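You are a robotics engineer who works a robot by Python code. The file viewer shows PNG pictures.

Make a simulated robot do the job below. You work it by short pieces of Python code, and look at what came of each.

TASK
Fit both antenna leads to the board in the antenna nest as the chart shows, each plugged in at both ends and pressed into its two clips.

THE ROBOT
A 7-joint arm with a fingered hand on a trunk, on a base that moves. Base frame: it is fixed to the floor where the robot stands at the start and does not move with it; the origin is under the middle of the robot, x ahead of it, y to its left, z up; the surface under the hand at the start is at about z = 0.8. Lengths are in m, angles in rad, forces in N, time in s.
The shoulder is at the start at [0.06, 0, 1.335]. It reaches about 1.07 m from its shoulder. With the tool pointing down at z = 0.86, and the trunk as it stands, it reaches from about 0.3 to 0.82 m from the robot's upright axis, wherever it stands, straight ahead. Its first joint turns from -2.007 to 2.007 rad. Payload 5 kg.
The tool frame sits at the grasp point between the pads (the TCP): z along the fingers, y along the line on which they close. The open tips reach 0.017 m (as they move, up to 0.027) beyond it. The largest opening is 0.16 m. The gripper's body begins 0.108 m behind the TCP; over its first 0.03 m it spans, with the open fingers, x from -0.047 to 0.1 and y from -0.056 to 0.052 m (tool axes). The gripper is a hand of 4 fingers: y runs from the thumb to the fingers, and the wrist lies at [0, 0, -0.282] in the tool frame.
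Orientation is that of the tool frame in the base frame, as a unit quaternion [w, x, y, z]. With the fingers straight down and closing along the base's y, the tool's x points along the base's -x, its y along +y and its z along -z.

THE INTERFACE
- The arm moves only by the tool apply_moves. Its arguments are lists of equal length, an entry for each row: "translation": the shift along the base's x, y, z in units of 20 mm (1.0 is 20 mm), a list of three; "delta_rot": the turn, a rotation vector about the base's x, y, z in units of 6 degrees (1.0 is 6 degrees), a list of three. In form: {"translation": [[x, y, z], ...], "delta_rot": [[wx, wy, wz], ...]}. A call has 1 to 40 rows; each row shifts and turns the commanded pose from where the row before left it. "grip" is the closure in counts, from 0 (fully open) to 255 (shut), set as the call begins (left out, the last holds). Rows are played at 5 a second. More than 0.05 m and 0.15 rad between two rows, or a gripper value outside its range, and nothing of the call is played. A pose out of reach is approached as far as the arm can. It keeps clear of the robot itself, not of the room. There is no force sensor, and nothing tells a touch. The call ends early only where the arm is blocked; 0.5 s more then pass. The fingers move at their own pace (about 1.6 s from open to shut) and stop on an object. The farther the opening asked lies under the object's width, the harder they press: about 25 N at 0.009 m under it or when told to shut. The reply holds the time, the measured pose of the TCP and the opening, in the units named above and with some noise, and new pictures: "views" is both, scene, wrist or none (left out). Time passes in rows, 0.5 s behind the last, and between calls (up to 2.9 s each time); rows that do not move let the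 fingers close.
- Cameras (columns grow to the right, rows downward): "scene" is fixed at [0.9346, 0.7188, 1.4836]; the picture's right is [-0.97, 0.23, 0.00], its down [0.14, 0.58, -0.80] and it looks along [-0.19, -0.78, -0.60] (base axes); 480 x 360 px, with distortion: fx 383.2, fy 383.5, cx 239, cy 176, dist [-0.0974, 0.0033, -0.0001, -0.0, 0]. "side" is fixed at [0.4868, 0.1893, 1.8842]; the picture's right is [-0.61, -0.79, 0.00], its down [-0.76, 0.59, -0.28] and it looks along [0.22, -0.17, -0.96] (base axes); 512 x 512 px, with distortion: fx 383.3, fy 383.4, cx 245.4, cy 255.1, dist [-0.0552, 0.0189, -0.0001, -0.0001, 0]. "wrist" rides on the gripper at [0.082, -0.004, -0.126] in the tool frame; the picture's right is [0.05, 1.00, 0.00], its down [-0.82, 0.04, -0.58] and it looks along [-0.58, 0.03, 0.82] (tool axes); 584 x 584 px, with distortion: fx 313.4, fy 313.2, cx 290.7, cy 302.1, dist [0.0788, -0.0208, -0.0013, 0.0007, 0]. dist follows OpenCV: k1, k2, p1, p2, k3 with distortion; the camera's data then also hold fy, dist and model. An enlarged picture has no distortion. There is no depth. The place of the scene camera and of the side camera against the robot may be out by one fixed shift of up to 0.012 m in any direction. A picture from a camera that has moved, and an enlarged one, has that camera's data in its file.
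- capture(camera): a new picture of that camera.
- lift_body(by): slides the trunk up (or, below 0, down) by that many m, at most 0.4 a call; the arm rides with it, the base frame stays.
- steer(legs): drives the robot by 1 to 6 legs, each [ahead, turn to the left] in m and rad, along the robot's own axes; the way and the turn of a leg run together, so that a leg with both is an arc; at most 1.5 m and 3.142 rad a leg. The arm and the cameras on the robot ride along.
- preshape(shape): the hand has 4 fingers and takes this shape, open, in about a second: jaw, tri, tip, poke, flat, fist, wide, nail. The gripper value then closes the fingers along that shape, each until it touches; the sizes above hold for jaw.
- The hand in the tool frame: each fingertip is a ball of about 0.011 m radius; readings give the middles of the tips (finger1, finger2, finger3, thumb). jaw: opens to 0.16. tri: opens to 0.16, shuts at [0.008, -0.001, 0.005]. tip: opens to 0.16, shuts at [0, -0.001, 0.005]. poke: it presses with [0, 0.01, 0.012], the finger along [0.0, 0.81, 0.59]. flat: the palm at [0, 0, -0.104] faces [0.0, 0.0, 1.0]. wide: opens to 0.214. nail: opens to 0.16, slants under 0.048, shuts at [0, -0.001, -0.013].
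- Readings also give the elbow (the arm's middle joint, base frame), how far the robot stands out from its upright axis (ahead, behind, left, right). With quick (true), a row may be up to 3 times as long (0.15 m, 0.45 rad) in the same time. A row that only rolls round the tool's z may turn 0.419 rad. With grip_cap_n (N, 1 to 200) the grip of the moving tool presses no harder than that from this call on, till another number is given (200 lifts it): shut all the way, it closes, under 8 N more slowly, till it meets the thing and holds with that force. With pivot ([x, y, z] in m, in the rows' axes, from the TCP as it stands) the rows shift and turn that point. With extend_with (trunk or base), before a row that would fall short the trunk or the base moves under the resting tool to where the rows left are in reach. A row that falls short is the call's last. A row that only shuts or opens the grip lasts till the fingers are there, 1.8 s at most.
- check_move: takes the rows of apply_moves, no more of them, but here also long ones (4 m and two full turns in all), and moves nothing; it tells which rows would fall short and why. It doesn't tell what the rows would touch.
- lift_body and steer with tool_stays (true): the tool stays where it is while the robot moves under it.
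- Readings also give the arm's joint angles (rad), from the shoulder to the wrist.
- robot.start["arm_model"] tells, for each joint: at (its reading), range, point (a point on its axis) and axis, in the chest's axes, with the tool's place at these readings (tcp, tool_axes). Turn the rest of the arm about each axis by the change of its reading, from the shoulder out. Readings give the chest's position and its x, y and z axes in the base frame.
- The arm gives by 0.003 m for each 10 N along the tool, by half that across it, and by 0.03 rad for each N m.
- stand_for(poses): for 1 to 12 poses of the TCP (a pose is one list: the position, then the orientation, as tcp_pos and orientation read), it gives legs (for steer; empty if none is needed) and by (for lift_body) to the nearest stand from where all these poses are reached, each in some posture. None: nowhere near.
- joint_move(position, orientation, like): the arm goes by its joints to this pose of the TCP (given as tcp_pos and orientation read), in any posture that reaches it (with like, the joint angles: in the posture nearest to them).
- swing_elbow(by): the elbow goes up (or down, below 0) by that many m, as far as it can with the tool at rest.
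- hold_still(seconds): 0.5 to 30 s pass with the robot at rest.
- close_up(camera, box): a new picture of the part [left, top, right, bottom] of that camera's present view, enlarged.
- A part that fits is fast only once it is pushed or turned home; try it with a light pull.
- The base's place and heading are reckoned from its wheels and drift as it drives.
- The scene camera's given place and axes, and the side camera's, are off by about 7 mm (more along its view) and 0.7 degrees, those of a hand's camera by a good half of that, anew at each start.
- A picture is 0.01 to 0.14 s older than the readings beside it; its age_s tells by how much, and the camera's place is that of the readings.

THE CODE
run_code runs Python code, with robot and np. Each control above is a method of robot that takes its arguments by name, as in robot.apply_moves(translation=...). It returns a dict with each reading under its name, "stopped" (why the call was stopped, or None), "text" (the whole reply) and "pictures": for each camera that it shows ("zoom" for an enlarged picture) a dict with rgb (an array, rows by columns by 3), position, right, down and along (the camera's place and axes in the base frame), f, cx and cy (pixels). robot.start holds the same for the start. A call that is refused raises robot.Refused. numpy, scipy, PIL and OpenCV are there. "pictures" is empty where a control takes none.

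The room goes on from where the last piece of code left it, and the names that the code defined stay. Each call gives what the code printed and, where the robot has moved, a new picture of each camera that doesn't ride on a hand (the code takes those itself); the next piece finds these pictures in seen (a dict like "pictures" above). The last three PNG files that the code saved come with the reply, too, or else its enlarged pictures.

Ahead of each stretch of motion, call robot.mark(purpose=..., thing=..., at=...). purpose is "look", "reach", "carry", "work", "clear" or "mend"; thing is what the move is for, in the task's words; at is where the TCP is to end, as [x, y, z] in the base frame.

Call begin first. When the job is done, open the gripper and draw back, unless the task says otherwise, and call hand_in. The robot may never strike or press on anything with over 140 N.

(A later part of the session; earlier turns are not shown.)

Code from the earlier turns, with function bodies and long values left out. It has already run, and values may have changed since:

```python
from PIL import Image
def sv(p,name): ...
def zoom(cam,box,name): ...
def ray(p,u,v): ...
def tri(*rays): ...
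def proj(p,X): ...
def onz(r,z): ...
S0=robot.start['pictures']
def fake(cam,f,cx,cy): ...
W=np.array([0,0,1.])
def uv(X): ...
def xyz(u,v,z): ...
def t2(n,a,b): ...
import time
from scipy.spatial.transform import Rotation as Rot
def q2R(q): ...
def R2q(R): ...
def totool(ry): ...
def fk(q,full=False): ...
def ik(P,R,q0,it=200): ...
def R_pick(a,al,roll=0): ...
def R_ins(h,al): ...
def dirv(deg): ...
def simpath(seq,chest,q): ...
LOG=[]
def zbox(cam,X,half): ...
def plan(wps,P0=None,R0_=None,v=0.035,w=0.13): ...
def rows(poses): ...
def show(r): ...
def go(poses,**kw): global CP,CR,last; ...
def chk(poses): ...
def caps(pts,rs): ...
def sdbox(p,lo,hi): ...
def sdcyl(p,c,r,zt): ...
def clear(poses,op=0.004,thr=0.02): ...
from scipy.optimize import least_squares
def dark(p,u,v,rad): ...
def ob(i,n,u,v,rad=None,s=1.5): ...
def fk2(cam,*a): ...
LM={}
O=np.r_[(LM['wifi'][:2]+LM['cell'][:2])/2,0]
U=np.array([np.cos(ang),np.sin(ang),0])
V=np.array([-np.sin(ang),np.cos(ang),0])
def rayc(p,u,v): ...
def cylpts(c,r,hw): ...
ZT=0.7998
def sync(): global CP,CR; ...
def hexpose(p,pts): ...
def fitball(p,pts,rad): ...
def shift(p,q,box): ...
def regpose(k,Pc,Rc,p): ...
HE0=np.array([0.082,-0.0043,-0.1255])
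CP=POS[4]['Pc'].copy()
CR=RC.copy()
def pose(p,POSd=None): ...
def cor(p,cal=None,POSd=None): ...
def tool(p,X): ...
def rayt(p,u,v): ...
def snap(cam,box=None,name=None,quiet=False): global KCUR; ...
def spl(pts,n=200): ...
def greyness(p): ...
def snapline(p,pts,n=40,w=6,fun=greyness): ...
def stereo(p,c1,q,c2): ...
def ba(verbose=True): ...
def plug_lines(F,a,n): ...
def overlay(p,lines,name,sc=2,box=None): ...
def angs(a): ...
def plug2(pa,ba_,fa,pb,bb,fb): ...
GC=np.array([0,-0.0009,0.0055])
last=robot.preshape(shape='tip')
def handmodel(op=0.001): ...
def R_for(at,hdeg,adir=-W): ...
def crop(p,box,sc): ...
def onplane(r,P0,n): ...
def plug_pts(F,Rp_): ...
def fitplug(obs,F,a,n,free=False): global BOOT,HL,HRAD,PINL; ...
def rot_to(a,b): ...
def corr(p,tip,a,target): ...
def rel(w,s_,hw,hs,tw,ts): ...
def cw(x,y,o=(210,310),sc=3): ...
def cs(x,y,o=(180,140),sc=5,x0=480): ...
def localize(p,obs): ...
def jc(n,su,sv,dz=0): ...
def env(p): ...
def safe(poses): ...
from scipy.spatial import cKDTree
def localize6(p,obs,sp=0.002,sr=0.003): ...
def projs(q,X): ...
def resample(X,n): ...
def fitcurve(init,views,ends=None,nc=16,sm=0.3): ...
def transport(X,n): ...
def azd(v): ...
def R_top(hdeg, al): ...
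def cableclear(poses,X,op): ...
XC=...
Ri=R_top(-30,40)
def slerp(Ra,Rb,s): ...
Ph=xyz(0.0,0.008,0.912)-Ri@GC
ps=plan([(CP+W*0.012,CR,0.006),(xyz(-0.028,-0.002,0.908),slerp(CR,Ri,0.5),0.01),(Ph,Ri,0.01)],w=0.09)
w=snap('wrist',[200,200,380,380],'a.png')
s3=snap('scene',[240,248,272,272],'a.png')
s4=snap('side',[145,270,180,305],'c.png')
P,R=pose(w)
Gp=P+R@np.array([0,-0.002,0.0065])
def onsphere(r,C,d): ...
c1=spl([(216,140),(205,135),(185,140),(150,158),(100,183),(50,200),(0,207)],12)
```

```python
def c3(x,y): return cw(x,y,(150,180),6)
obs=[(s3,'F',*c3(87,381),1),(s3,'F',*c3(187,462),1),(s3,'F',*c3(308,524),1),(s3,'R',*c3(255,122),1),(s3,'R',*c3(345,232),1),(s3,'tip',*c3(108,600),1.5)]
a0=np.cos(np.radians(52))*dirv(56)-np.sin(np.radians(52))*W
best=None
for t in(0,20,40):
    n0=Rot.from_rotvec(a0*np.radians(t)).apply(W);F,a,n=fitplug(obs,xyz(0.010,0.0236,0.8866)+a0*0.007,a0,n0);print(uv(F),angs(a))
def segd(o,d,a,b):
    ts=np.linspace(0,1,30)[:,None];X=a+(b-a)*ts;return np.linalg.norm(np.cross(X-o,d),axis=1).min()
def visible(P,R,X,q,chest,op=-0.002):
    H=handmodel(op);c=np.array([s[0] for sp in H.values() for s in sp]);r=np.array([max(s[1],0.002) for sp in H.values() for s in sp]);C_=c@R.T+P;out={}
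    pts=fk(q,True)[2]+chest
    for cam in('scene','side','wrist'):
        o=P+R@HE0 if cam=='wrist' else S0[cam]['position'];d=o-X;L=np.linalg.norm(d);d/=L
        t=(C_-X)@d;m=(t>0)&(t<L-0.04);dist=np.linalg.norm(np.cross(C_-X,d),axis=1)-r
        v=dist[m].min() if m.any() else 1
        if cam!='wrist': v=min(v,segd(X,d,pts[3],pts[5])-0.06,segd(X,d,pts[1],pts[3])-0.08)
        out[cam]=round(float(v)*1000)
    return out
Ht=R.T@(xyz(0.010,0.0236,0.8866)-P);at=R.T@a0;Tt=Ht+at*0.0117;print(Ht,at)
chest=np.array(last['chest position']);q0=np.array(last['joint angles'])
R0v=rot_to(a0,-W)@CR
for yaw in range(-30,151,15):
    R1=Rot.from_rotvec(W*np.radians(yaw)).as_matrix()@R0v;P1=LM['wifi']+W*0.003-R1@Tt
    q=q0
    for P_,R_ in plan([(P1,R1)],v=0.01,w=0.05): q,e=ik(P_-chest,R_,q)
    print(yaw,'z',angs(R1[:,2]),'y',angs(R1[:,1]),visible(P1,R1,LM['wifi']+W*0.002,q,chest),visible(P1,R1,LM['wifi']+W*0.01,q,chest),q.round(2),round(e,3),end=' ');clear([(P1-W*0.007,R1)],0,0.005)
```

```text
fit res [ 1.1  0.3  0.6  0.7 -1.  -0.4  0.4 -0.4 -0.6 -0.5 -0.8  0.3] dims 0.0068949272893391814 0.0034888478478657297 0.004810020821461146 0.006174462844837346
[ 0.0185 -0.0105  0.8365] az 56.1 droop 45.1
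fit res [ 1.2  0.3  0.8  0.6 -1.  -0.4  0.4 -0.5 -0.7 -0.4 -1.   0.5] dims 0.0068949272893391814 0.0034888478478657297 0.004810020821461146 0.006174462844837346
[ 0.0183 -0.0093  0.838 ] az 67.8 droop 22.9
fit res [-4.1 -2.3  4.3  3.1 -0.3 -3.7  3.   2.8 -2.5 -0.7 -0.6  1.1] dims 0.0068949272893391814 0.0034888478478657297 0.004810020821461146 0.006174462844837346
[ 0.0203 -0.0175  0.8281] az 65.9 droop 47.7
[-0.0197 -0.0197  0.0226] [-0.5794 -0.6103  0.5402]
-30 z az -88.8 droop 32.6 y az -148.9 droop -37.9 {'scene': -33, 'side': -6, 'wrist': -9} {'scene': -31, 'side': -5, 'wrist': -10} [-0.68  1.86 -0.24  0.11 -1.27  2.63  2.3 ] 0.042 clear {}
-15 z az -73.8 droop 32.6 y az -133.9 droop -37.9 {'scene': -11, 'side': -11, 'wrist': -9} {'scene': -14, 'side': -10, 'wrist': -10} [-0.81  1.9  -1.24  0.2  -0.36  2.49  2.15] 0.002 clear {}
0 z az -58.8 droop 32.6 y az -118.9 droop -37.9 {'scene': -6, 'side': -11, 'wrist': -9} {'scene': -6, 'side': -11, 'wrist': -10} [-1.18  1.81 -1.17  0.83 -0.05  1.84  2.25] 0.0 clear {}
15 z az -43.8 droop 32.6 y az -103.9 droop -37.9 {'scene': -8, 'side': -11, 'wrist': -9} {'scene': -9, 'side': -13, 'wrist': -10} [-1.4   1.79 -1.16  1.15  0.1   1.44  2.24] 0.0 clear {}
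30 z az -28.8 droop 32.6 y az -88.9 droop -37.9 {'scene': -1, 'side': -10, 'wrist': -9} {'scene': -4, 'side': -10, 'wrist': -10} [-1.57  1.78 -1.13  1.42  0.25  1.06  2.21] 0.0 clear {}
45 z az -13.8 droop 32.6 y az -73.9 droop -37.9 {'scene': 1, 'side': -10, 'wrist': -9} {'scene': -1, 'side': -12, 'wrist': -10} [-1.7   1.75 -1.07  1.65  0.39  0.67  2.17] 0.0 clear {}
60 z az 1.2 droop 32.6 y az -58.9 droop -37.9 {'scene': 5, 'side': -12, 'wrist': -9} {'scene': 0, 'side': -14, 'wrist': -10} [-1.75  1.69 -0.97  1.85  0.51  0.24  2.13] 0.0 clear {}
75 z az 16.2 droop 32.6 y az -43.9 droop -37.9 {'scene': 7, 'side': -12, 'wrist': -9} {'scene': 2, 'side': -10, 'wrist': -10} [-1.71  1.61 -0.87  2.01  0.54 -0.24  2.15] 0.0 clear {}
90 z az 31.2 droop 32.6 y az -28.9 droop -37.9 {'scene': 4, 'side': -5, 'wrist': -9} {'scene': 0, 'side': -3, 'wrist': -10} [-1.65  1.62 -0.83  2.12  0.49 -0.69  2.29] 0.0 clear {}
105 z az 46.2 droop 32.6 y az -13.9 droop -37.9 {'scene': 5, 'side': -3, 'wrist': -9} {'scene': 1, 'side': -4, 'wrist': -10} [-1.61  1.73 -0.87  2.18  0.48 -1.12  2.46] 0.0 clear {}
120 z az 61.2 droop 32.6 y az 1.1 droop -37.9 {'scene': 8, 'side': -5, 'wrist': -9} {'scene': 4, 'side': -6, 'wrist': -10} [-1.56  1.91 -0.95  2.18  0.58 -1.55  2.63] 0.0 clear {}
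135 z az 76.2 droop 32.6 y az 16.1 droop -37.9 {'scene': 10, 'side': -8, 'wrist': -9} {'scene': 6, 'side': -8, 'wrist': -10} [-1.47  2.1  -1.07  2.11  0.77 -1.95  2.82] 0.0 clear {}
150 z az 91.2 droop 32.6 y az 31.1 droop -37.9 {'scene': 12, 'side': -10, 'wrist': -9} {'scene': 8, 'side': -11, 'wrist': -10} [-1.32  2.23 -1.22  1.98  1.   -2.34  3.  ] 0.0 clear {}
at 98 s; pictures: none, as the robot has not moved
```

```python
P,R=pose(w)
a0=np.cos(np.radians(49))*dirv(57)-np.sin(np.radians(49))*W
H0=xyz(0.0104,0.0215,0.884);Ht=R.T@(H0-P);at=R.T@a0;Tt=Ht+at*0.0117
R1=Rot.from_rotvec(W*np.radians(57)).as_matrix()@rot_to(a0,-W)@CR;P1=LM['wifi']+W*0.012-R1@Tt
ps=plan([(P1,R1,0.01)],w=0.08);clear(ps,0,0.012);safe(ps)
print([uv(P_+R_@Tt).round(3).tolist() for P_,R_ in ps[::3]],angs(R1[:,2]))
r=go(ps)
s3=snap('scene',[246,248,278,272],'a.png')
w=snap('wrist',[150,200,380,430],'b.png')
s4=snap('side',[135,255,200,320],'c.png')
```

```text
clear {}
rows 16 net turn 69.2
[[0.013, 0.028, 0.873], [0.009, 0.027, 0.871], [0.005, 0.026, 0.868], [0.003, 0.023, 0.867], [0.001, 0.02, 0.866], [0.0, 0.017, 0.865]] az -3.1 droop 30.8
t 101.6 stopped None tcp [0.7782 0.2476 0.9156] uv [-0.0065  0.0217  0.9156] err mm [ 0.7323 -0.4814  2.1872] deg [ 0.14 -0.16 -0.16]
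 open 0.0 tips [[0.0298, 0.1009, 0.0032], [-0.0001, 0.0066, 0.0082], [-0.0299, 0.0998, 0.0019], [0.0004, -0.0119, 0.0049]] q [-1.777, 1.726, -1.025, 1.787, 0.442, 0.401, 2.131] elbow [-0.5585 -0.1142  1.2526] chest [0.2073, 0.0009, 1.3321]
pose 36 reading-chain [ 0.7 -0.5  2.2] cam-chain [-0.3  1.2  1.1] [ 0.14 -0.16 -0.16]
a.png scene id 130 f 5487.6 c -91.6 -1029.9
b.png wrist id 131 f 803.6 c 356.1 259.4
c.png side id 132 f 2992.0 c 866.8 1.6
at 102 s; pictures: scene, side, a.png, b.png, c.png
```

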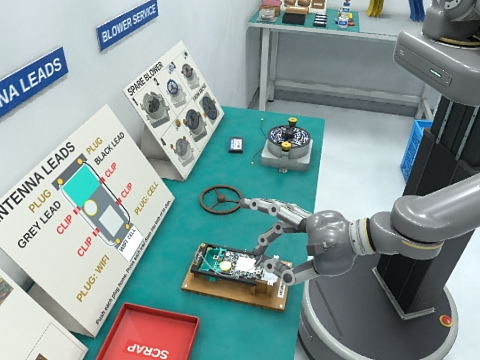

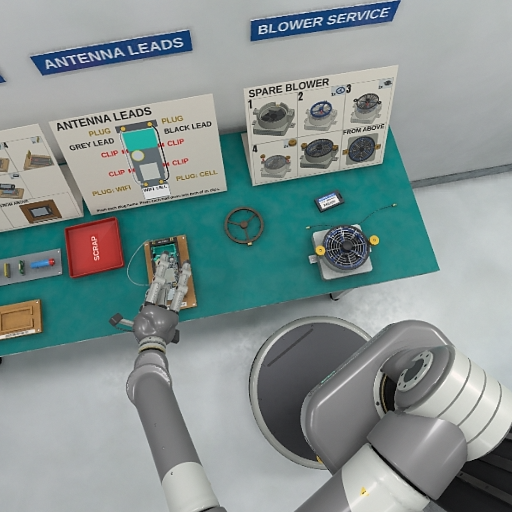

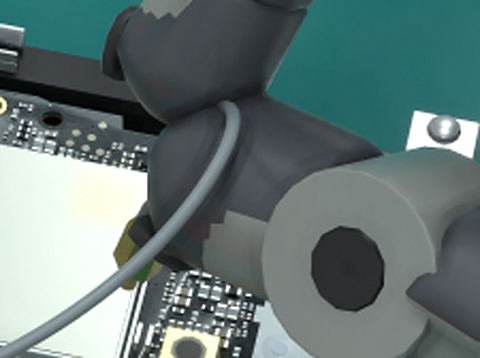

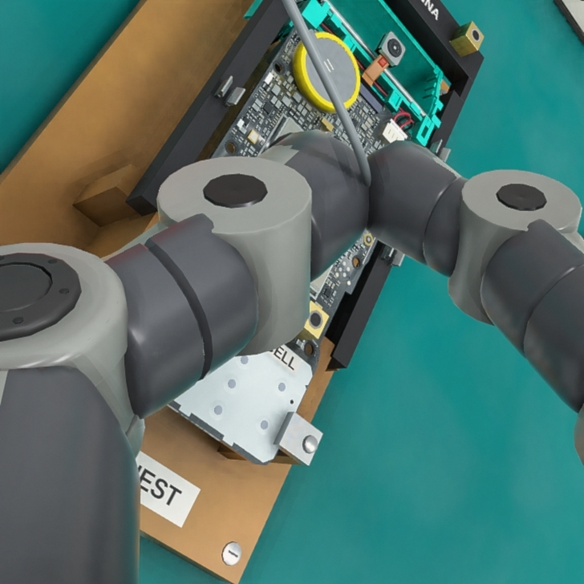

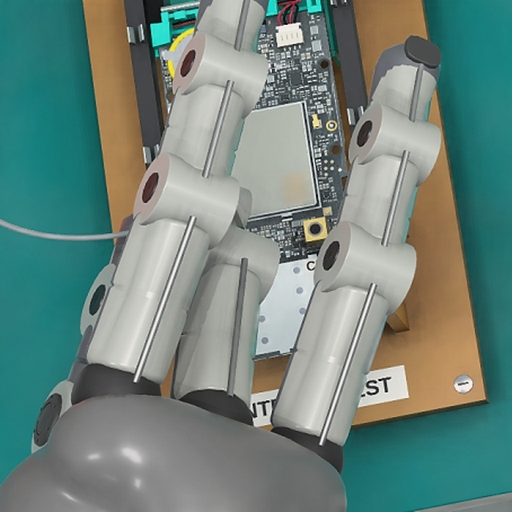

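```python
localize6(w,[(LM['clampR'],(311,445)),(LM['cell'],dark(w,314,321,7)),(LM['sNR'],(232,553)),(LM['cam'],(394,48)),(LM['antR'],dark(w,476,35,5))])
def rayT(p,wp,u,v):
    o,d=rayc(p,u,v);P,R=pose(wp);return R.T@(o-P),R.T@d
T_,e=tri(rayT(LOG[127],LOG[124],167.5,279.5),rayT(s3,w,127,283));print(T_,e,Tt)
P,R=pose(w);print(uv(P+R@T_),np.linalg.norm(T_-[0,-0.002,0.0065]))
o,d=rayc(s3,127,283);Gp=P+R@np.array([0,-0.002,0.0065]);print('pinch',uv(Gp))
for dist in(0.040,0.042,0.044,0.046): print(dist,uv(onsphere((o,d),Gp,dist)[0][1]))
Image.fromarray(crop(s3,[90,190,230,358],5)).save('a.png')
```

```text
loc [-0.1  1.7  0.2 -0.7 -3.6 -2.9] [-1.8 -1.   0.6  1.1  0.4  0.2  0.9 -0.5  0.1  0.2]
[-0.0297 -0.0207  0.0411] [0.0021417589991182986, 0.002141758999118328] [-0.0273 -0.0257  0.0313]
[0.0087 0.0134 0.8633] 0.04927242563000474
pinch [-0.0034  0.0245  0.9097]
0.04 [0.0083 0.0227 0.8715]
0.042 [0.0086 0.0211 0.8696]
0.044 [0.0088 0.0196 0.8677]
0.046 [0.0091 0.0181 0.8659]
at 102 s; pictures: a.png
```

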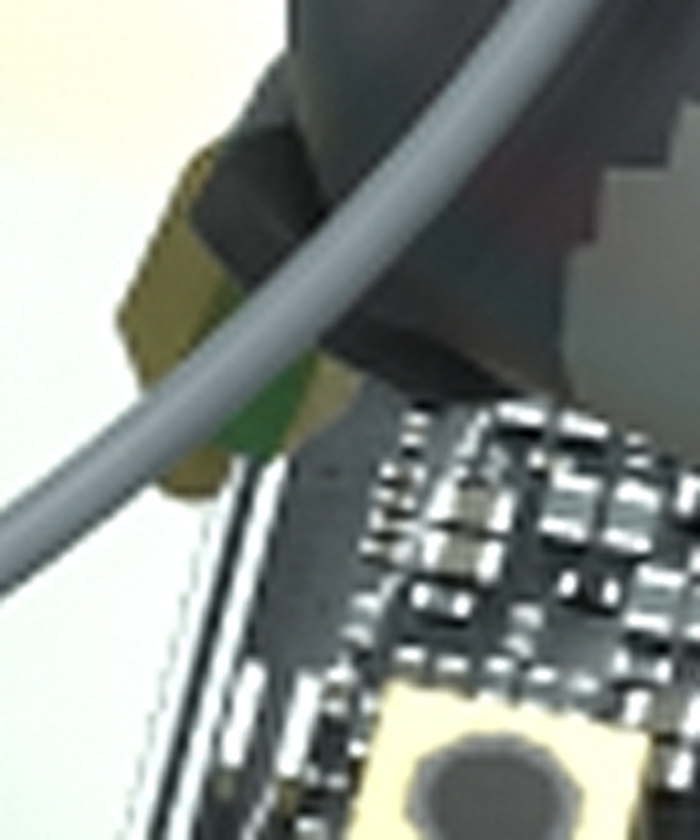

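```python
a0=0.37*U+0.2*V-0.907*W;a0/=np.linalg.norm(a0)
T0_=onsphere((o,d),Gp,0.043)[0][1];Tt=R.T@(T0_-P);at=R.T@a0;print(Tt,at)
chest=np.array(last['chest position']);q0=np.array(last['joint angles'])
R0v=Rot.from_rotvec(1.15*Rot.from_matrix(rot_to(a0,-W)).as_rotvec()).as_matrix()@CR
for yaw in range(-60,121,15):
    R1=Rot.from_rotvec(W*np.radians(yaw)).as_matrix()@R0v;P1=LM['wifi']+W*0.003-R1@Tt
    q=q0
    for P_,R_ in plan([(P1,R1)],v=0.01,w=0.05): q,e=ik(P_-chest,R_,q)
    print(yaw,'z',angs(R1[:,2]),'y',angs(R1[:,1]),visible(P1,R1,LM['wifi']+W*0.002,q,chest),visible(P1,R1,LM['wifi']+W*0.01,q,chest),q.round(2),round(e,3),end=' ');clear([(P1-W*0.007,R1)],0,0.005)
```

```text
[-0.0216 -0.0218  0.038 ] [-0.2216 -0.599   0.7695]
-60 z az -80.0 droop 53.1 y az -99.4 droop -35.3 {'scene': -30, 'side': -15, 'wrist': -7} {'scene': -30, 'side': -13, 'wrist': -10} [-1.01  1.6  -0.99  0.94  0.12  1.72  1.95] 0.0 clear {}
-45 z az -65.0 droop 53.1 y az -84.4 droop -35.3 {'scene': -15, 'side': -9, 'wrist': -7} {'scene': -16, 'side': -11, 'wrist': -10} [-1.13  1.56 -0.97  1.11  0.16  1.47  1.86] 0.0 clear {}
-30 z az -50.0 droop 53.1 y az -69.4 droop -35.3 {'scene': -18, 'side': -7, 'wrist': -7} {'scene': -19, 'side': -9, 'wrist': -10} [-1.23  1.5  -0.94  1.29  0.2   1.19  1.77] 0.0 clear {}
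-15 z az -35.0 droop 53.1 y az -54.4 droop -35.3 {'scene': -7, 'side': -6, 'wrist': -7} {'scene': -10, 'side': -8, 'wrist': -10} [-1.31  1.43 -0.89  1.47  0.22  0.9   1.69] 0.0 clear {}
0 z az -20.0 droop 53.1 y az -39.4 droop -35.3 {'scene': -11, 'side': -8, 'wrist': -7} {'scene': -14, 'side': -10, 'wrist': -10} [-1.35  1.35 -0.82  1.63  0.23  0.58  1.63] 0.0 clear {}
15 z az -5.0 droop 53.1 y az -24.4 droop -35.3 {'scene': -4, 'side': -13, 'wrist': -7} {'scene': -8, 'side': -15, 'wrist': -10} [-1.34  1.27 -0.74  1.79  0.18  0.26  1.59] 0.0 clear {}
30 z az 10.0 droop 53.1 y az -9.4 droop -35.3 {'scene': 0, 'side': -10, 'wrist': -7} {'scene': -3, 'side': -10, 'wrist': -10} [-1.31  1.21 -0.68  1.92  0.07 -0.05  1.6 ] 0.0 clear {}
45 z az 25.0 droop 53.1 y az 5.6 droop -35.3 {'scene': 4, 'side': -13, 'wrist': -7} {'scene': 1, 'side': -11, 'wrist': -10} [-1.29  1.19 -0.68  2.03 -0.08 -0.35  1.67] 0.0 clear {}
60 z az 40.0 droop 53.1 y az 20.6 droop -35.3 {'scene': 3, 'side': -8, 'wrist': -7} {'scene': 1, 'side': -8, 'wrist': -10} [-1.3   1.25 -0.76  2.1  -0.21 -0.68  1.77] 0.0 clear {}
75 z az 55.0 droop 53.1 y az 35.6 droop -35.3 {'scene': 4, 'side': -16, 'wrist': -7} {'scene': 1, 'side': -15, 'wrist': -10} [-1.32  1.38 -0.88  2.13 -0.24 -1.04  1.85] 0.0 clear {}
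90 z az 70.0 droop 53.1 y az 50.6 droop -35.3 {'scene': 9, 'side': -17, 'wrist': -7} {'scene': 4, 'side': -16, 'wrist': -10} [-1.31  1.52 -1.    2.12 -0.19 -1.41  1.9 ] 0.0 clear {}
105 z az 85.0 droop 53.1 y az 65.6 droop -35.3 {'scene': -7, 'side': -15, 'wrist': -7} {'scene': -6, 'side': -14, 'wrist': -10} [-1.27  1.66 -1.1   2.06 -0.1  -1.75  1.93] 0.0 clear {}
120 z az 100.0 droop 53.1 y az 80.6 droop -35.3 {'scene': 5, 'side': -7, 'wrist': -7} {'scene': 2, 'side': -8, 'wrist': -10} [-1.2   1.79 -1.21  1.96  0.02 -2.06  1.97] 0.0 clear {}
at 102 s; pictures: none, as the robot has not moved
```

```python
wA,sA=w,s3
dR=Rot.from_rotvec(W*np.radians(35)).as_matrix()
P1=CP+((LM['wifi']+W*0.012+dR@(P-T0_))-P);R1=dR@CR
ps=plan([(P1,R1,0.01)],w=0.08);clear(ps,0,0.012);safe(ps)
r=go(ps)
s3=snap('scene',[250,252,278,273],'a.png')
w=snap('wrist',[150,200,380,430],'b.png')
s4=snap('side',[135,255,200,320],'c.png')
```

```text
clear {}
rows 8 net turn 35.0
t 103.7 stopped None tcp [0.7659 0.2397 0.9111] uv [-0.0139  0.0091  0.9111] err mm [1.0033 0.2717 0.9298] deg [ 0.37 -0.03 -0.19]
 open 0.0 tips [[0.0298, 0.1009, 0.0032], [-0.0001, 0.0066, 0.0082], [-0.0299, 0.0998, 0.0019], [0.0004, -0.0119, 0.0049]] q [-1.73, 1.663, -0.831, 2.161, 0.536, -0.705, 2.286] elbow [-0.55   -0.1037  1.2704] chest [0.2087, 0.0008, 1.3339]
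pose 37 reading-chain [1.  0.3 0.9] cam-chain [ 0.3 -0.7  1. ] [ 0.37 -0.03 -0.19]
a.png scene id 133 f 5487.6 c -121.1 -1065.7
b.png wrist id 134 f 803.6 c 356.1 259.4
c.png side id 135 f 2992.0 c 866.8 1.6
at 104 s; pictures: scene, side, a.png, b.png, c.png
```

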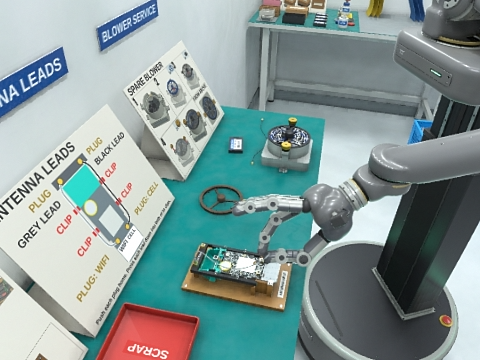

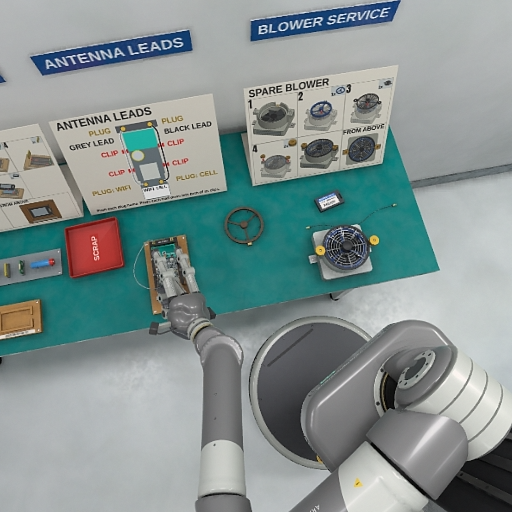

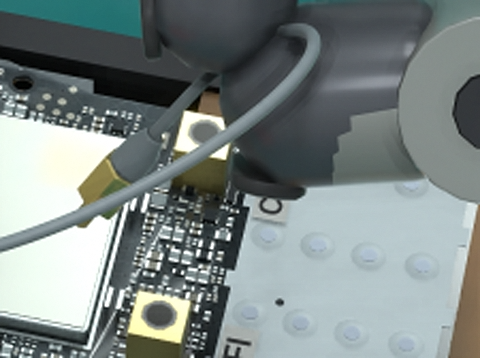

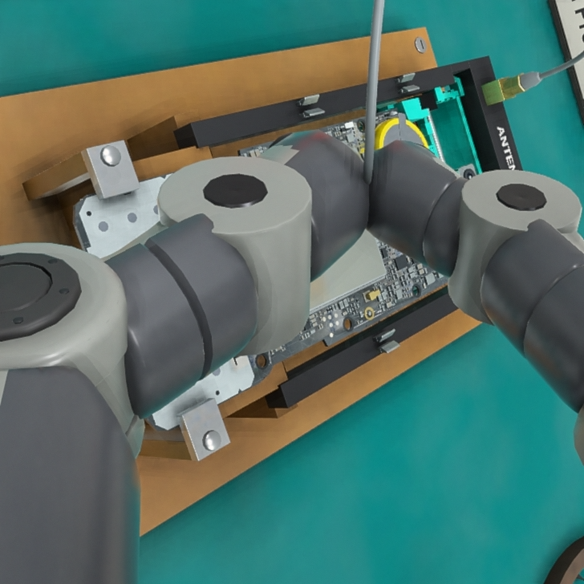

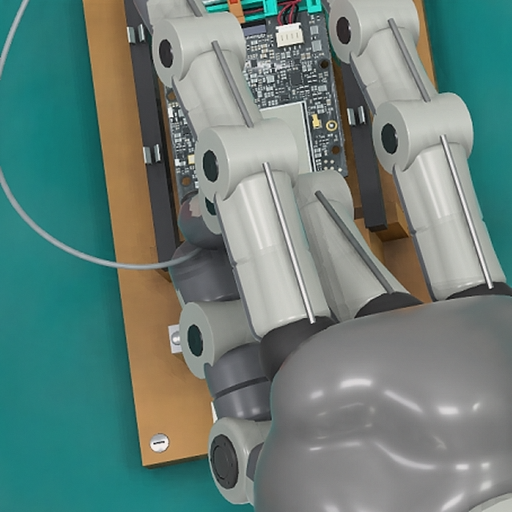

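```python
# natural shape from the first wrist picture
p=LOG[4]
c=snapline(p,[(156,190),(185,195),(215,206),(245,226),(275,242),(300,245),(330,238),(360,230),(385,230),(400,232)],60,4)
X=np.array([onz(rayc(p,*a),ZT+0.001) for a in c]);X=np.vstack([LM['gnboot']*[1,1,0]+[0,0,ZT+0.001],X[1:-1],LM['gfboot']*[1,1,0]+[0,0,ZT+0.001]])[::-1]
Xn,Ln=resample(X,28);print('length',Ln)
T=np.diff(Xn,axis=0);th=np.unwrap(np.arctan2(T@V,T@U));print(np.degrees(th).round())
sF=snap('scene',[170,215,300,312],'a.png')
sS=snap('side',[115,225,200,310],'b.png')
wF=snap('wrist',None,'c.png')
```

```text
length 0.2695878323153775
[-174. -169. -165. -159. -151. -146. -144. -144. -147. -152. -159. -164. -171. -177. -185. -190. -195. -197. -196. -195. -192. -187. -182. -177.
 -174. -172. -169.]
a.png scene id 136 f 1385.5 c 254.6 -141.0
b.png side id 137 f 2284.8 c 782.9 181.4
c.png wrist id 138 f 313.4 c 290.7 302.1
at 104 s; pictures: a.png, b.png, c.png
```

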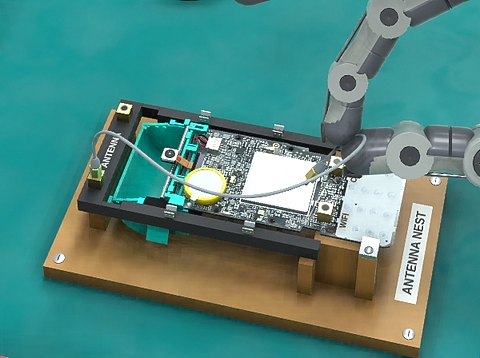

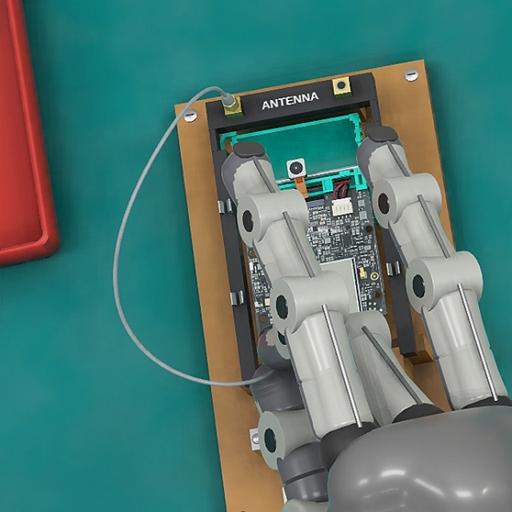

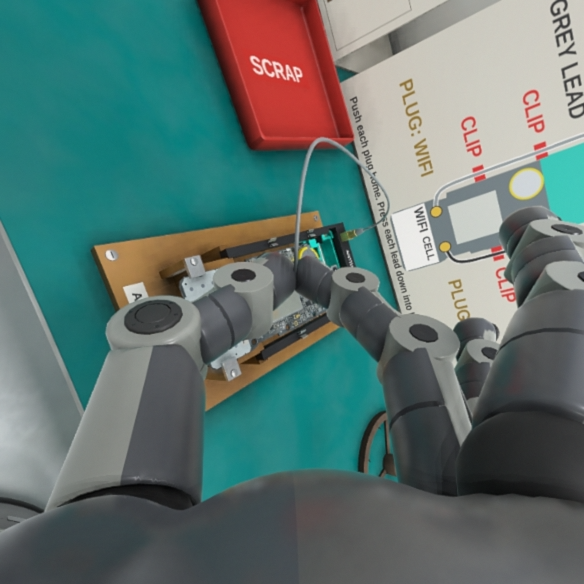

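```python
localize6(w,[(LM['clampL'],(110,156)),(LM['clampR'],(211,440)),(LM['sFL'],(420,45)),(LM['ring'],(369,313))])
P,R=pose(w);Gp=P+R@np.array([0,-0.0025,0.0065])
cA=snapline(sF,[(95,158),(94,142),(101,132),(115,136),(135,151),(165,172),(200,190),(235,197),(270,194),(305,183),(335,167),(358,150),(364,137)],40,3)
cB=snapline(sS,[(226,97),(213,88),(195,97),(170,130),(145,175),(124,225),(116,270),(121,310),(142,348),(180,375),(225,385),(260,380)],40,4)
cC=spl([(297,255),(299,215),(303,175),(310,148),(322,140),(340,146),(358,163),(378,187)],20)
cD=spl([(213,75),(195,91),(175,112),(152,137)],6)
cE=spl([(0,245),(60,222),(130,192),(200,152),(260,112),(298,76),(311,48),(304,32),(285,31)],20)
Bo=onsphere(rayc(s3,152,137),Gp,0.0255)[0];print([uv(b) for b in Bo],uv(Gp))
init=[LM['antL']+W*0.0135]+[xyz(*a) for a in[(0.131,0.033,0.89),(0.115,0.06,0.91),(0.07,0.09,0.92),(0.02,0.08,0.93),(-0.008,0.045,0.93)]]+[Gp]
XE=fitcurve(init,[(sF,cA),(sS,cB),(wF,cC),(s3,cE)],(LM['antL']+W*0.0133,Gp),nc=14,sm=0.4)
Y,Lc=resample(XE,25)
for i in range(0,25,2):
    t=Y[min(i+1,24)]-Y[max(i-1,0)];print(round(i*Lc/24,3),uv(Y[i]),angs(t))
Hr=onsphere(rayc(s3,118,172),Bo[1],0.0062)[0];Tp_=onsphere(rayc(s3,85,219),Bo[1],0.0179)[0]
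print([angs(x-Bo[1]) for x in Hr],[angs(x-Bo[1]) for x in Tp_],angs(Bo[1]-Gp),'y',angs(R[:,1]))
```

```text
loc [-1.5 -0.3 -0.6 -0.9 -4.3  2. ] [-0.4  1.  -0.1 -0.9  0.8 -0.8  0.   0.6]
[array([0.    , 0.0332, 0.9085]), array([0.0031, 0.0132, 0.885 ])] [-0.0125  0.0113  0.9051]
curve rms mm 0.48 length 0.2448
0.0 [0.1308 0.0262 0.867 ] az -114.8 droop -76.2
0.02 [0.1278 0.0249 0.8868] az 137.6 droop -69.1
0.041 [0.1192 0.0344 0.9021] az 137.6 droop -32.2
0.061 [0.1036 0.0456 0.9084] az 147.5 droop -9.6
0.082 [0.0865 0.0565 0.9106] az 147.7 droop -5.4
0.102 [0.0689 0.0665 0.9127] az 154.9 droop -7.2
0.122 [0.0498 0.073  0.9157] az 169.1 droop -10.2
0.143 [0.03   0.0738 0.9199] az -173.4 droop -13.3
0.163 [0.0111 0.0684 0.9249] az -153.9 droop -14.2
0.184 [-0.005   0.0567  0.929 ] az -134.4 droop -6.6
0.204 [-0.0164  0.04    0.9287] az -112.4 droop 10.7
0.224 [-0.0184  0.0218  0.921 ] az -76.0 droop 36.4
0.245 [-0.0124  0.0112  0.9051] az -54.5 droop 62.3
['az 50.1 droop 29.2', 'az 50.1 droop 29.2'] ['az 70.9 droop -2.4', 'az 22.7 droop 60.3'] az 6.8 droop 51.8 y az -27.3 droop -41.0
at 104 s; pictures: none, as the robot has not moved
```

```python
NS=27;SL=0.01;PL=0.0179
def skew(v): return np.array([[0,-v[2],v[1]],[v[2],0,-v[0]],[-v[1],v[0],0]])
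def rod_fk(om,Rb,xb):
    Rs=Rot.from_rotvec(om).as_matrix();R=Rb;Fr=np.empty((NS+1,3,3));X=np.empty((NS+2,3));X[0]=xb
    for i in range(NS+1):
        R=R@Rs[i];Fr[i]=R;X[i+1]=X[i]+R[:,2]*(SL if i<NS else PL)
    return X,Fr
def nat(th,kink=None):
    t=np.r_[th[0]-(th[1]-th[0])*0.5,th,th[-1]+(th[-1]-th[-2])*0.5];d=np.diff(t);d=np.convolve(np.r_[d[0],d,d[-1]],[0.25,0.5,0.25],'valid')
    om=np.zeros((NS+1,3));om[:,0]=d      # bends about material x; +d turns the tangent toward -y
    if kink is not None: om[25,:2]+=0.6*np.array(kink);om[26,:2]+=0.4*np.array(kink)
    return om
def rod_solve(om0,Rb,xb,cons,EIw,Ww,om=None,gj=0.7,it=300,surf=None,ret=False):
    """units: weight per length = 1. cons: ('p',s,X,k) point at arc s; ('n',seg,normal,k) tangent square to normal; ('t',seg,dir,k) tangent; ('R',R,k) plug frame"""
    om=om0.copy() if om is None else om.copy();k=np.full(NS+1,EIw/SL);k[0]*=2;k[-1]*=2;K=k[:,None]*[1,1,gj]
    m=np.full(NS+2,SL);m[0]=m[NS]=SL/2;m[NS]+=Ww*0.48;m[NS+1]=Ww*0.52
    def pt(X,s):
        i=min(int(s/SL),NS);f=(s-i*SL)/(SL if i<NS else PL);return X[i]+(X[i+1]-X[i])*f,i
    def ev(om,grad=True):
        X,Fr=rod_fk(om,Rb,xb);E=0.5*(K*(om-om0)**2).sum()+m@X[:,2];rs=[];Js=[]
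        def Jp(x,i,dirs):
            J=np.zeros((len(dirs),NS+1,3));r=x-X[:i+1]
            for a,d in enumerate(dirs): J[a,:i+1]=np.cross(r,d)
            return J
        for c in cons:
            if c[0]=='p':
                x,i=pt(X,c[1]);w_=np.sqrt(c[3]);D=np.eye(3) if len(c)<5 else np.array(c[4]);rs+=list(w_*(D@(x-c[2])))
                if grad: Js+=list(w_*Jp(x,i,D))
            elif c[0] in'nt':
                t=Fr[c[1]][:,2];w_=np.sqrt(c[3]);D=[c[2]] if c[0]=='n' else np.eye(3);tt=0 if c[0]=='n' else c[2]
                for d in D:
                    rs.append(w_*(d@(t-tt)))
                    if grad: J=np.zeros((NS+1,3));J[:c[1]+1]=w_*np.cross(t,d);Js.append(J)
            elif c[0]=='R':
                e=Rot.from_matrix(Fr[NS]@c[1].T).as_rotvec();w_=np.sqrt(c[2])
                for a in range(3):
                    rs.append(w_*e[a])
                    if grad: J=np.zeros((NS+1,3));J[:,a]=w_;Js.append(J)
        if surf is not None:
            for s,x,nrm,pen in surf(X):
                rs.append(-300*pen)
                if grad: Js+=list(300*Jp(x,min(int(s/SL),NS),[nrm]))
        rs=np.array(rs);E+=0.5*(rs**2).sum()
        if not grad: return E
        cm=np.cumsum(m[::-1])[::-1];cx=np.cumsum((m[:,None]*X)[::-1],axis=0)[::-1];g=np.cross(cx[:NS+1]-cm[:NS+1,None]*X[:NS+1],W)
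        g=np.einsum('nji,nj->ni',Fr,g).ravel()+(K*(om-om0)).ravel();H=np.diag(K.ravel())
        if len(rs):
            J=np.einsum('nji,anj->ani',Fr,np.array(Js)).reshape(len(rs),-1);g=g+J.T@rs;H=H+J.T@J
        return E,g,H
    for n in range(it):
        E,g,H=ev(om);d=-np.linalg.solve(H,g).reshape(-1,3);d*=min(1,0.08/np.abs(d).max());a=1.
        while True:
            o2=(Rot.from_rotvec(om)*Rot.from_rotvec(a*d)).as_rotvec()
            if ev(o2,False)<E or a<1e-3: break
            a*=0.4
        om=o2
        if np.abs(a*d).max()<2e-5: break
    X,Fr=rod_fk(om,Rb,xb);return om,X,Fr
def om_from(curve,Rb):
    Y,_=resample(curve,NS+1);T=np.diff(Y,axis=0);T/=np.linalg.norm(T,axis=1)[:,None];T=np.vstack([T,T[-1]]);R=Rb;om=[]
    for t in T:
        Rn_=rot_to(R[:,2],t)@R;om.append(Rot.from_matrix(R.T@Rn_).as_rotvec());R=Rn_
    return np.array(om)
def Rbase(mdeg): m=dirv(mdeg);return np.c_[np.cross(-m,W),-m,W]
xbL=LM['antL']+W*0.0133
def cdist(X,C):
    Y=resample(X[:NS+1],300)[0];return cKDTree(Y).query(C)[0]
# data: arch with the plug on the cover; present shape
D2=resample(XC,20)[0];a2=np.cos(np.radians(12))*dirv(63)-np.sin(np.radians(12))*W;B2=XC[-1]
D3=resample(XE,18)[0];nrm=R@np.array([0,18.5,3.3])/18.8
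full3=np.vstack([XE,Bo[1]])
state={}
def model(x):
    EIw,Ww,md,kx,ky=np.exp(x[0]),x[1],x[2],x[3],x[4];Rb=Rbase(md);om0=nat(th,(kx,ky));res=[]
    o,X,Fr=rod_solve(om0,Rb,xbL,[('p',0.27,B2,3e4),('t',NS,a2,3.)],EIw,Ww,state.get(2,om_from(XC,Rb)),it=80);state[2]=o;res+=list(cdist(X,D2)/0.002)
    o,X,Fr=rod_solve(om0,Rb,xbL,[('p',0.2445,Gp,3e4),('n',24,nrm,1.)],EIw,Ww,state.get(3,om_from(full3,Rb)),it=80);state[3]=o;state['X3']=X;res+=list(cdist(X,D3)/0.002)
    q=cor(s3);res+=list((proj(q,X[NS])-[152,137])/10)+list((proj(q,X[NS+1])-[85,219])/10)
    res+=[(x[0]-np.log(3e-4))/0.7,(x[1]-0.2)/0.15,(x[2]-125)/30,x[3]/1.5,x[4]/1.5]
    return np.array(res)
t0=time.time()
s=least_squares(model,[np.log(3e-4),0.2,125,0.5,0],diff_step=None,x_scale=[0.3,0.1,20,0.3,0.3],jac=lambda x:np.array([(model(x+d)-model(x-d))/(2*d.sum()) for d in np.diag([0.05,0.02,3,0.05,0.05])]).T,max_nfev=8)
print(time.time()-t0,np.exp(s.x[0]),s.x,s.fun.round(1));X=state['X3'];print(uv(X[NS]),uv(X[NS+1]),angs(X[NS+1]-X[NS]))
```

```text
10.519241094589233 0.002772736394420826 [ -5.8879   0.4193 141.1818   1.388    3.472 ] [ 0.5  1.1  3.1  5.   6.6  8.9 12.3 16.2 20.3 23.8 26.4 28.6 30.4 28.6 23.6 18.4 12.9  7.7  2.1  0.   0.2  2.2  2.7  2.5  4.   6.4  8.7 10.6 11.2
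  9.9  7.9  7.8  9.7 11.8 12.8 11.3  6.6  0.1  8.8 -3.3 12.7 -8.5  3.2  1.5  0.5  0.9  2.3]
[-0.0096  0.0199  0.9029] [-0.0078  0.0345  0.913 ] az 83.1 droop -34.3
at 104 s; pictures: none, as the robot has not moved
```

```python
import inspect
def Jr(om):
    S=np.zeros((len(om),3,3));S[:,0,1]=-om[:,2];S[:,0,2]=om[:,1];S[:,1,0]=om[:,2];S[:,1,2]=-om[:,0];S[:,2,0]=-om[:,1];S[:,2,1]=om[:,0]
    t=np.linalg.norm(om,axis=1)[:,None,None]+1e-6
    return np.eye(3)-(1-np.cos(t))/t**2*S+(t-np.sin(t))/t**3*S@S
def rod_solve(om0,Rb,xb,cons,EIw,Ww,om=None,gj=0.7,it=300,surf=None):
    om=om0.copy() if om is None else om.copy();k=np.full(NS+1,EIw/SL);k[0]*=2;k[-1]*=2;K=k[:,None]*[1,1,gj]
    m=np.full(NS+2,SL);m[0]=m[NS]=SL/2;m[NS]+=Ww*0.48;m[NS+1]=Ww*0.52
    def pt(X,s):
        i=min(int(s/SL+1e-9),NS);f=(s-i*SL)/(SL if i<NS else PL);return X[i]+(X[i+1]-X[i])*f,i
    def ev(om,grad=True):
        X,Fr=rod_fk(om,Rb,xb);E=0.5*(K*(om-om0)**2).sum()+m@X[:,2];rs=[];Js=[]
        def Jp(x,i,dirs):
            J=np.zeros((len(dirs),NS+1,3));r=x-X[:i+1]
            for a,d in enumerate(dirs): J[a,:i+1]=np.cross(r,d)
            return J
        for c in cons:
            if c[0]=='p':
                x,i=pt(X,c[1]);w_=np.sqrt(c[3]);D=np.eye(3) if len(c)<5 else np.array(c[4]);rs+=list(w_*(D@(x-c[2])))
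                if grad: Js+=list(w_*Jp(x,i,D))
            elif c[0] in'nt':
                t=Fr[c[1]][:,2];w_=np.sqrt(c[3]);D=[c[2]] if c[0]=='n' else np.eye(3);tt=0 if c[0]=='n' else c[2]
                for d in D:
                    rs.append(w_*(d@(t-tt)))
                    if grad: J=np.zeros((NS+1,3));J[:c[1]+1]=w_*np.cross(t,d);Js.append(J)
            elif c[0]=='R':
                e=Rot.from_matrix(Fr[NS]@c[1].T).as_rotvec();w_=np.sqrt(c[2])
                for a in range(3):
                    rs.append(w_*e[a])
                    if grad: J=np.zeros((NS+1,3));J[:,a]=w_;Js.append(J)
        if surf is not None:
            for s,x,nrm,pen in surf(X):
                rs.append(-30*pen)
                if grad: Js+=list(30*Jp(x,min(int(s/SL),NS),[nrm]))
        rs=np.array(rs);E+=0.5*(rs**2).sum()
        if not grad: return E
        A=Fr@Jr(om)
        cm=np.cumsum(m[::-1])[::-1];cx=np.cumsum((m[:,None]*X)[::-1],axis=0)[::-1];g=np.cross(cx[:NS+1]-cm[:NS+1,None]*X[:NS+1],W)
        g=np.einsum('nji,nj->ni',A,g).ravel()+(K*(om-om0)).ravel();H=np.diag(K.ravel())
        if len(rs):
            J=np.einsum('nji,anj->ani',A,np.array(Js)).reshape(len(rs),-1);g=g+J.T@rs;H=H+J.T@J
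        return E,g,H
    for n in range(it):
        E,g,H=ev(om);d=-np.linalg.solve(H,g).reshape(-1,3);d*=min(1,0.05/np.abs(d).max());a=1.
        while ev(om+a*d,False)>E and a>1e-3: a*=0.4
        om=om+a*d
        if np.abs(d).max()<2e-5: break
    X,Fr=rod_fk(om,Rb,xb);state['n']=n;return om,X,Fr
Rb=Rbase(125)
Xi,_=rod_fk(om_from(XC,Rb),Rb,xbL);print('init',cdist(Xi,D2).max())
for EIw in(3e-4,1e-3,3e-3):
  for kink in((0,0),(0.7,0)):
    o,X,Fr=rod_solve(nat(th,kink),Rb,xbL,[('p',0.27,B2,1e3),('t',NS,a2,1.)],EIw,0.2,om_from(XC,Rb),it=300)
    print(EIw,kink,state['n'],(cdist(X,D2)*1000).round(),uv(X[13]))
```

```text
init 0.0015880731580943548
0.0003 (0, 0) 68 [ 1.  3.  8. 14. 21. 29. 37. 45. 52. 59. 65. 70. 70. 60. 48. 35. 22. 11.  4.  0.] [ 0.0441 -0.0225  0.849 ]
0.0003 (0.7, 0) 63 [1. 1. 3. 4. 4. 4. 4. 3. 1. 1. 3. 5. 5. 5. 4. 3. 3. 3. 3. 0.] [0.0359 0.0186 0.9186]
0.001 (0, 0) 27 [ 1.  2.  2.  3.  7. 11. 14. 16. 18. 18. 18. 16. 14. 12. 10.  7.  3.  2.  3.  0.] [ 0.0349 -0.001   0.9208]
0.001 (0.7, 0) 15 [1. 1. 2. 2. 3. 5. 7. 9. 9. 9. 8. 7. 6. 7. 7. 8. 7. 5. 3. 0.] [0.0362 0.0212 0.9279]
0.003 (0, 0) 27 [ 1.  2.  1.  2.  6. 10. 12. 15. 16. 17. 16. 14. 12. 10.  8.  4.  1.  3.  4.  0.] [0.0354 0.003  0.9249]
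0.003 (0.7, 0) 16 [ 1.  1.  2.  2.  3.  6.  9. 10. 11. 11. 10.  8.  8.  8.  9.  9.  8.  5.  3.  0.] [0.0368 0.0215 0.9299]
at 104 s; pictures: none, as the robot has not moved
```

```python
state={}
def model(x):
    EIw,Ww,md,kx,ky=np.exp(x[0]),x[1],x[2],x[3],x[4];Rb=Rbase(md);om0=nat(th,(kx,ky));res=[]
    o,X,Fr=rod_solve(om0,Rb,xbL,[('p',0.27,B2,1e3),('t',NS,a2,1.)],EIw,Ww,om_from(XC,Rb),it=120);res+=list(cdist(X,D2)/0.002)
    o,X,Fr=rod_solve(om0,Rb,xbL,[('p',0.2445,Gp,1e3),('n',24,nrm,0.3)],EIw,Ww,om_from(full3,Rb),it=120);state[3]=o;state['X3']=X;res+=list(cdist(X,D3)/0.002)
    q=cor(s3);res+=list((proj(q,X[NS])-[152,137])/10)+list((proj(q,X[NS+1])-[85,219])/10)
    res+=[(x[0]-np.log(3e-4))/0.7,(x[1]-0.2)/0.15,(x[2]-125)/30,x[3]/1.5,x[4]/1.5]
    return np.array(res)
t0=time.time()
s=least_squares(model,[np.log(4e-4),0.2,125,0.7,0],x_scale=[0.3,0.1,20,0.3,0.3],jac=lambda x:np.array([(model(x+d)-model(x-d))/(2*d.sum()) for d in np.diag([0.05,0.02,3,0.05,0.05])]).T,max_nfev=8)
model(s.x);print(time.time()-t0,np.exp(s.x[0]),s.x,s.fun.round(1));X=state['X3'];print(uv(X[NS]),uv(X[NS+1]),angs(X[NS+1]-X[NS]))
for i in range(0,29,2): print(i,uv(X[i]))
```

```text
7.654547691345215 0.0006686292946514432 [ -7.3103   1.0215 140.2434   0.4797  -0.2399] [ 0.5  0.6  0.4  0.4  1.9  3.3  4.2  4.9  5.4  5.4  5.   4.4  3.6  3.1  2.9  2.3  1.7  1.1  1.4  0.6  0.2  2.2  2.6  2.   3.   4.8  6.   6.8  6.8
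  5.9  4.2  2.2  1.7  3.4  4.8  5.1  3.6  0.5 11.5 -2.1 17.8 -2.6  1.1  5.5  0.5  0.3 -0.2]
[-0.0111  0.0022  0.8811] [-0.0113  0.0007  0.8633] az -95.6 droop 85.2
0 [0.1311 0.0264 0.8671]
2 [0.1279 0.0299 0.8864]
4 [0.1192 0.0392 0.9017]
6 [0.1067 0.0523 0.9098]
8 [0.0926 0.0661 0.9128]
10 [0.0765 0.0779 0.9143]
12 [0.058  0.085  0.9162]
14 [0.0382 0.0855 0.9186]
16 [0.0198 0.0786 0.9216]
18 [0.0046 0.0658 0.9238]
20 [-0.0065  0.0493  0.9231]
22 [-0.0129  0.0313  0.9175]
24 [-0.0134  0.0145  0.9069]
26 [-0.011   0.0034  0.891 ]
28 [-0.0113  0.0007  0.8633]
at 104 s; pictures: none, as the robot has not moved
```

```python
BOX=[([-0.0405,-0.031,0.80],[0.125,0.031,0.8475]),([0.005,0.032,0.838],[0.138,0.0405,0.8462]),([0.005,-0.0405,0.838],[0.138,-0.032,0.8462]),([0.124,-0.0405,0.838],[0.138,0.0405,0.8462]),
 ([-0.063,-0.063,0.79],[0.153,0.063,0.808]),([-0.093,-0.5,0.7],[0.5,0.5,ZT]),([-0.033,-0.0405,0.8],[-0.022,-0.027,0.8495]),([-0.033,0.027,0.8],[-0.022,0.0405,0.8495]),
 ([-0.004,0.013,0.84],[0.004,0.021,0.8533]),([-0.004,-0.021,0.84],[0.004,-0.013,0.8533])]
LO=np.array([b[0] for b in BOX]);HI=np.array([b[1] for b in BOX]);UVW=np.c_[U,V,W]
def surf(X):
    ss=np.arange(0.02,0.2701,0.0025);sn=np.r_[np.arange(NS+1)*SL,0.27+PL]
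    Y=np.array([np.interp(ss,sn,X[:,i]) for i in range(3)]).T;p=(Y-O)@UVW;out=[]
    d=np.maximum(LO[None]-p[:,None],p[:,None]-HI[None]);sd=np.linalg.norm(np.maximum(d,0),axis=2)+np.minimum(d.max(2),0)-0.0009
    for i,b in zip(*np.where(sd<0)):
        sg=np.where(p[i]>(LO[b]+HI[b])/2,1,-1);g=np.maximum(d[i,b],0)
        if g.max()<=0: g=np.eye(3)[d[i,b].argmax()]
        g=g*sg/np.linalg.norm(g);out.append((ss[i],Y[i],UVW@g,-sd[i,b]))
    return out
def tipstate(om0,Rb,tip,EIw,Ww,om):
    o,X,Fr=rod_solve(om0,Rb,xbL,[('p',0.27+PL,tip,300)],EIw,Ww,om,it=400,surf=surf)
    F=300*(tip-X[-1]);return o,X,F
for EIw,Ww,kink in((3e-4,0.2,(0.7,0)),(5e-4,0.4,(0.5,-0.2)),(3e-4,0.3,(0.3,0))):
    Rb=Rbase(130);om0=nat(th,kink);print('---',EIw,Ww,kink)
    for name,tip in(('hole',LM['wifi']-W*0.001),('plate r',xyz(-0.057,-0.02,0.809)),('plate m',xyz(-0.057,0.0,0.809)),('plate l',xyz(-0.057,0.02,0.809)),('table',xyz(-0.08,-0.01,0.801)),('table l',xyz(-0.03,0.085,0.801))):
        ini=np.vstack([xbL,xbL+W*0.015,(0.75*xbL+0.25*tip)*[1,1,0]+W*0.91+V*0.01,(0.3*xbL+0.7*tip)*[1,1,0]+W*0.90+V*0.01,tip+W*0.045+U*0.005,tip+W*0.018])
        o,X,F=tipstate(om0,Rb,tip,EIw,Ww,om_from(spl(ini,100),Rb))
        print(name,state['n'],angs(X[-1]-X[-2]),'boot',uv(X[-2]),'mid',uv(X[14]),'F',(F@UVW).round(2),'contacts',len(surf(X)))
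```

```text
--- 0.0003 0.2 (0.7, 0)
hole 38 az -19.8 droop -1.0 boot [-0.0175  0.0231  0.8516] mid [0.0412 0.0851 0.8391] F [0.25 0.03 0.16] contacts 3
plate r 28 az -64.4 droop 25.2 boot [-0.064  -0.0054  0.8159] mid [0.0223 0.0539 0.8589] F [ 0.02 -0.    0.21] contacts 1
plate m 32 az -88.7 droop 1.2 boot [-0.0575  0.0179  0.8088] mid [0.0458 0.0688 0.8232] F [ 0.02 -0.    0.16] contacts 7
plate l 30 az -92.5 droop 1.3 boot [-0.0563  0.038   0.8088] mid [0.0502 0.0773 0.8223] F [ 0.02 -0.03  0.17] contacts 3
table 53 az -93.3 droop 7.1 boot [-0.079   0.0077  0.8025] mid [0.0286 0.0483 0.8303] F [ 0.02 -0.    0.2 ] contacts 2
table l 29 az -100.6 droop 0.3 boot [-0.0268  0.1026  0.8006] mid [0.0791 0.1062 0.822 ] F [ 0.04 -0.01  0.14] contacts 7
--- 0.0005 0.4 (0.5, -0.2)
hole 50 az -67.4 droop -33.9 boot [-0.0058  0.0316  0.8407] mid [0.071  0.0978 0.8325] F [ 0.09 -0.22  0.52] contacts 1
plate r 19 az 130.5 droop 50.2 boot [-0.0498 -0.0288  0.8214] mid [0.0207 0.0348 0.8887] F [0.08 0.04 0.4 ] contacts 3
plate m 17 az 113.4 droop 48.6 boot [-0.0526 -0.0109  0.8209] mid [0.0212 0.041  0.8911] F [0.1  0.   0.45] contacts 2
plate l 20 az 107.7 droop 42.2 boot [-0.0533  0.0074  0.8196] mid [0.0225 0.0475 0.8939] F [0.09 0.   0.43] contacts 2
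table 27 az 145.1 droop 47.1 boot [-0.0702 -0.017   0.8128] mid [0.0184 0.038  0.8742] F [ 0.07 -0.    0.4 ] contacts 2
table l 28 az -101.9 droop 1.3 boot [-0.0265  0.1026  0.8005] mid [0.072  0.1122 0.8423] F [ 0.06 -0.01  0.27] contacts 2
--- 0.0003 0.3 (0.3, 0)
hole 46 az -80.3 droop -38.8 boot [-0.0023  0.0317  0.8399] mid [0.0791 0.0919 0.8147] F [ 0.06 -0.21  0.38] contacts 2
plate r 30 az -97.0 droop 1.6 boot [-0.0548 -0.0019  0.8088] mid [0.0405 0.0645 0.8243] F [ 0.   -0.1   0.21] contacts 8
plate m 34 az -105.7 droop 1.8 boot [-0.0522  0.0172  0.8088] mid [0.0512 0.0757 0.8222] F [0.03 0.   0.23] contacts 11
plate l 29 az -109.1 droop 2.0 boot [-0.0512  0.037   0.8088] mid [0.0564 0.0832 0.8207] F [ 0.03 -0.02  0.24] contacts 3
table 38 az -118.6 droop 14.8 boot [-0.0718  0.0053  0.8048] mid [0.0383 0.0583 0.8232] F [ 0.01 -0.03  0.24] contacts 3
table l 33 az -117.5 droop 0.9 boot [-0.0219  0.1009  0.8006] mid [0.0874 0.1098 0.8212] F [ 0.05 -0.01  0.21] contacts 7
at 104 s; pictures: none, as the robot has not moved
```

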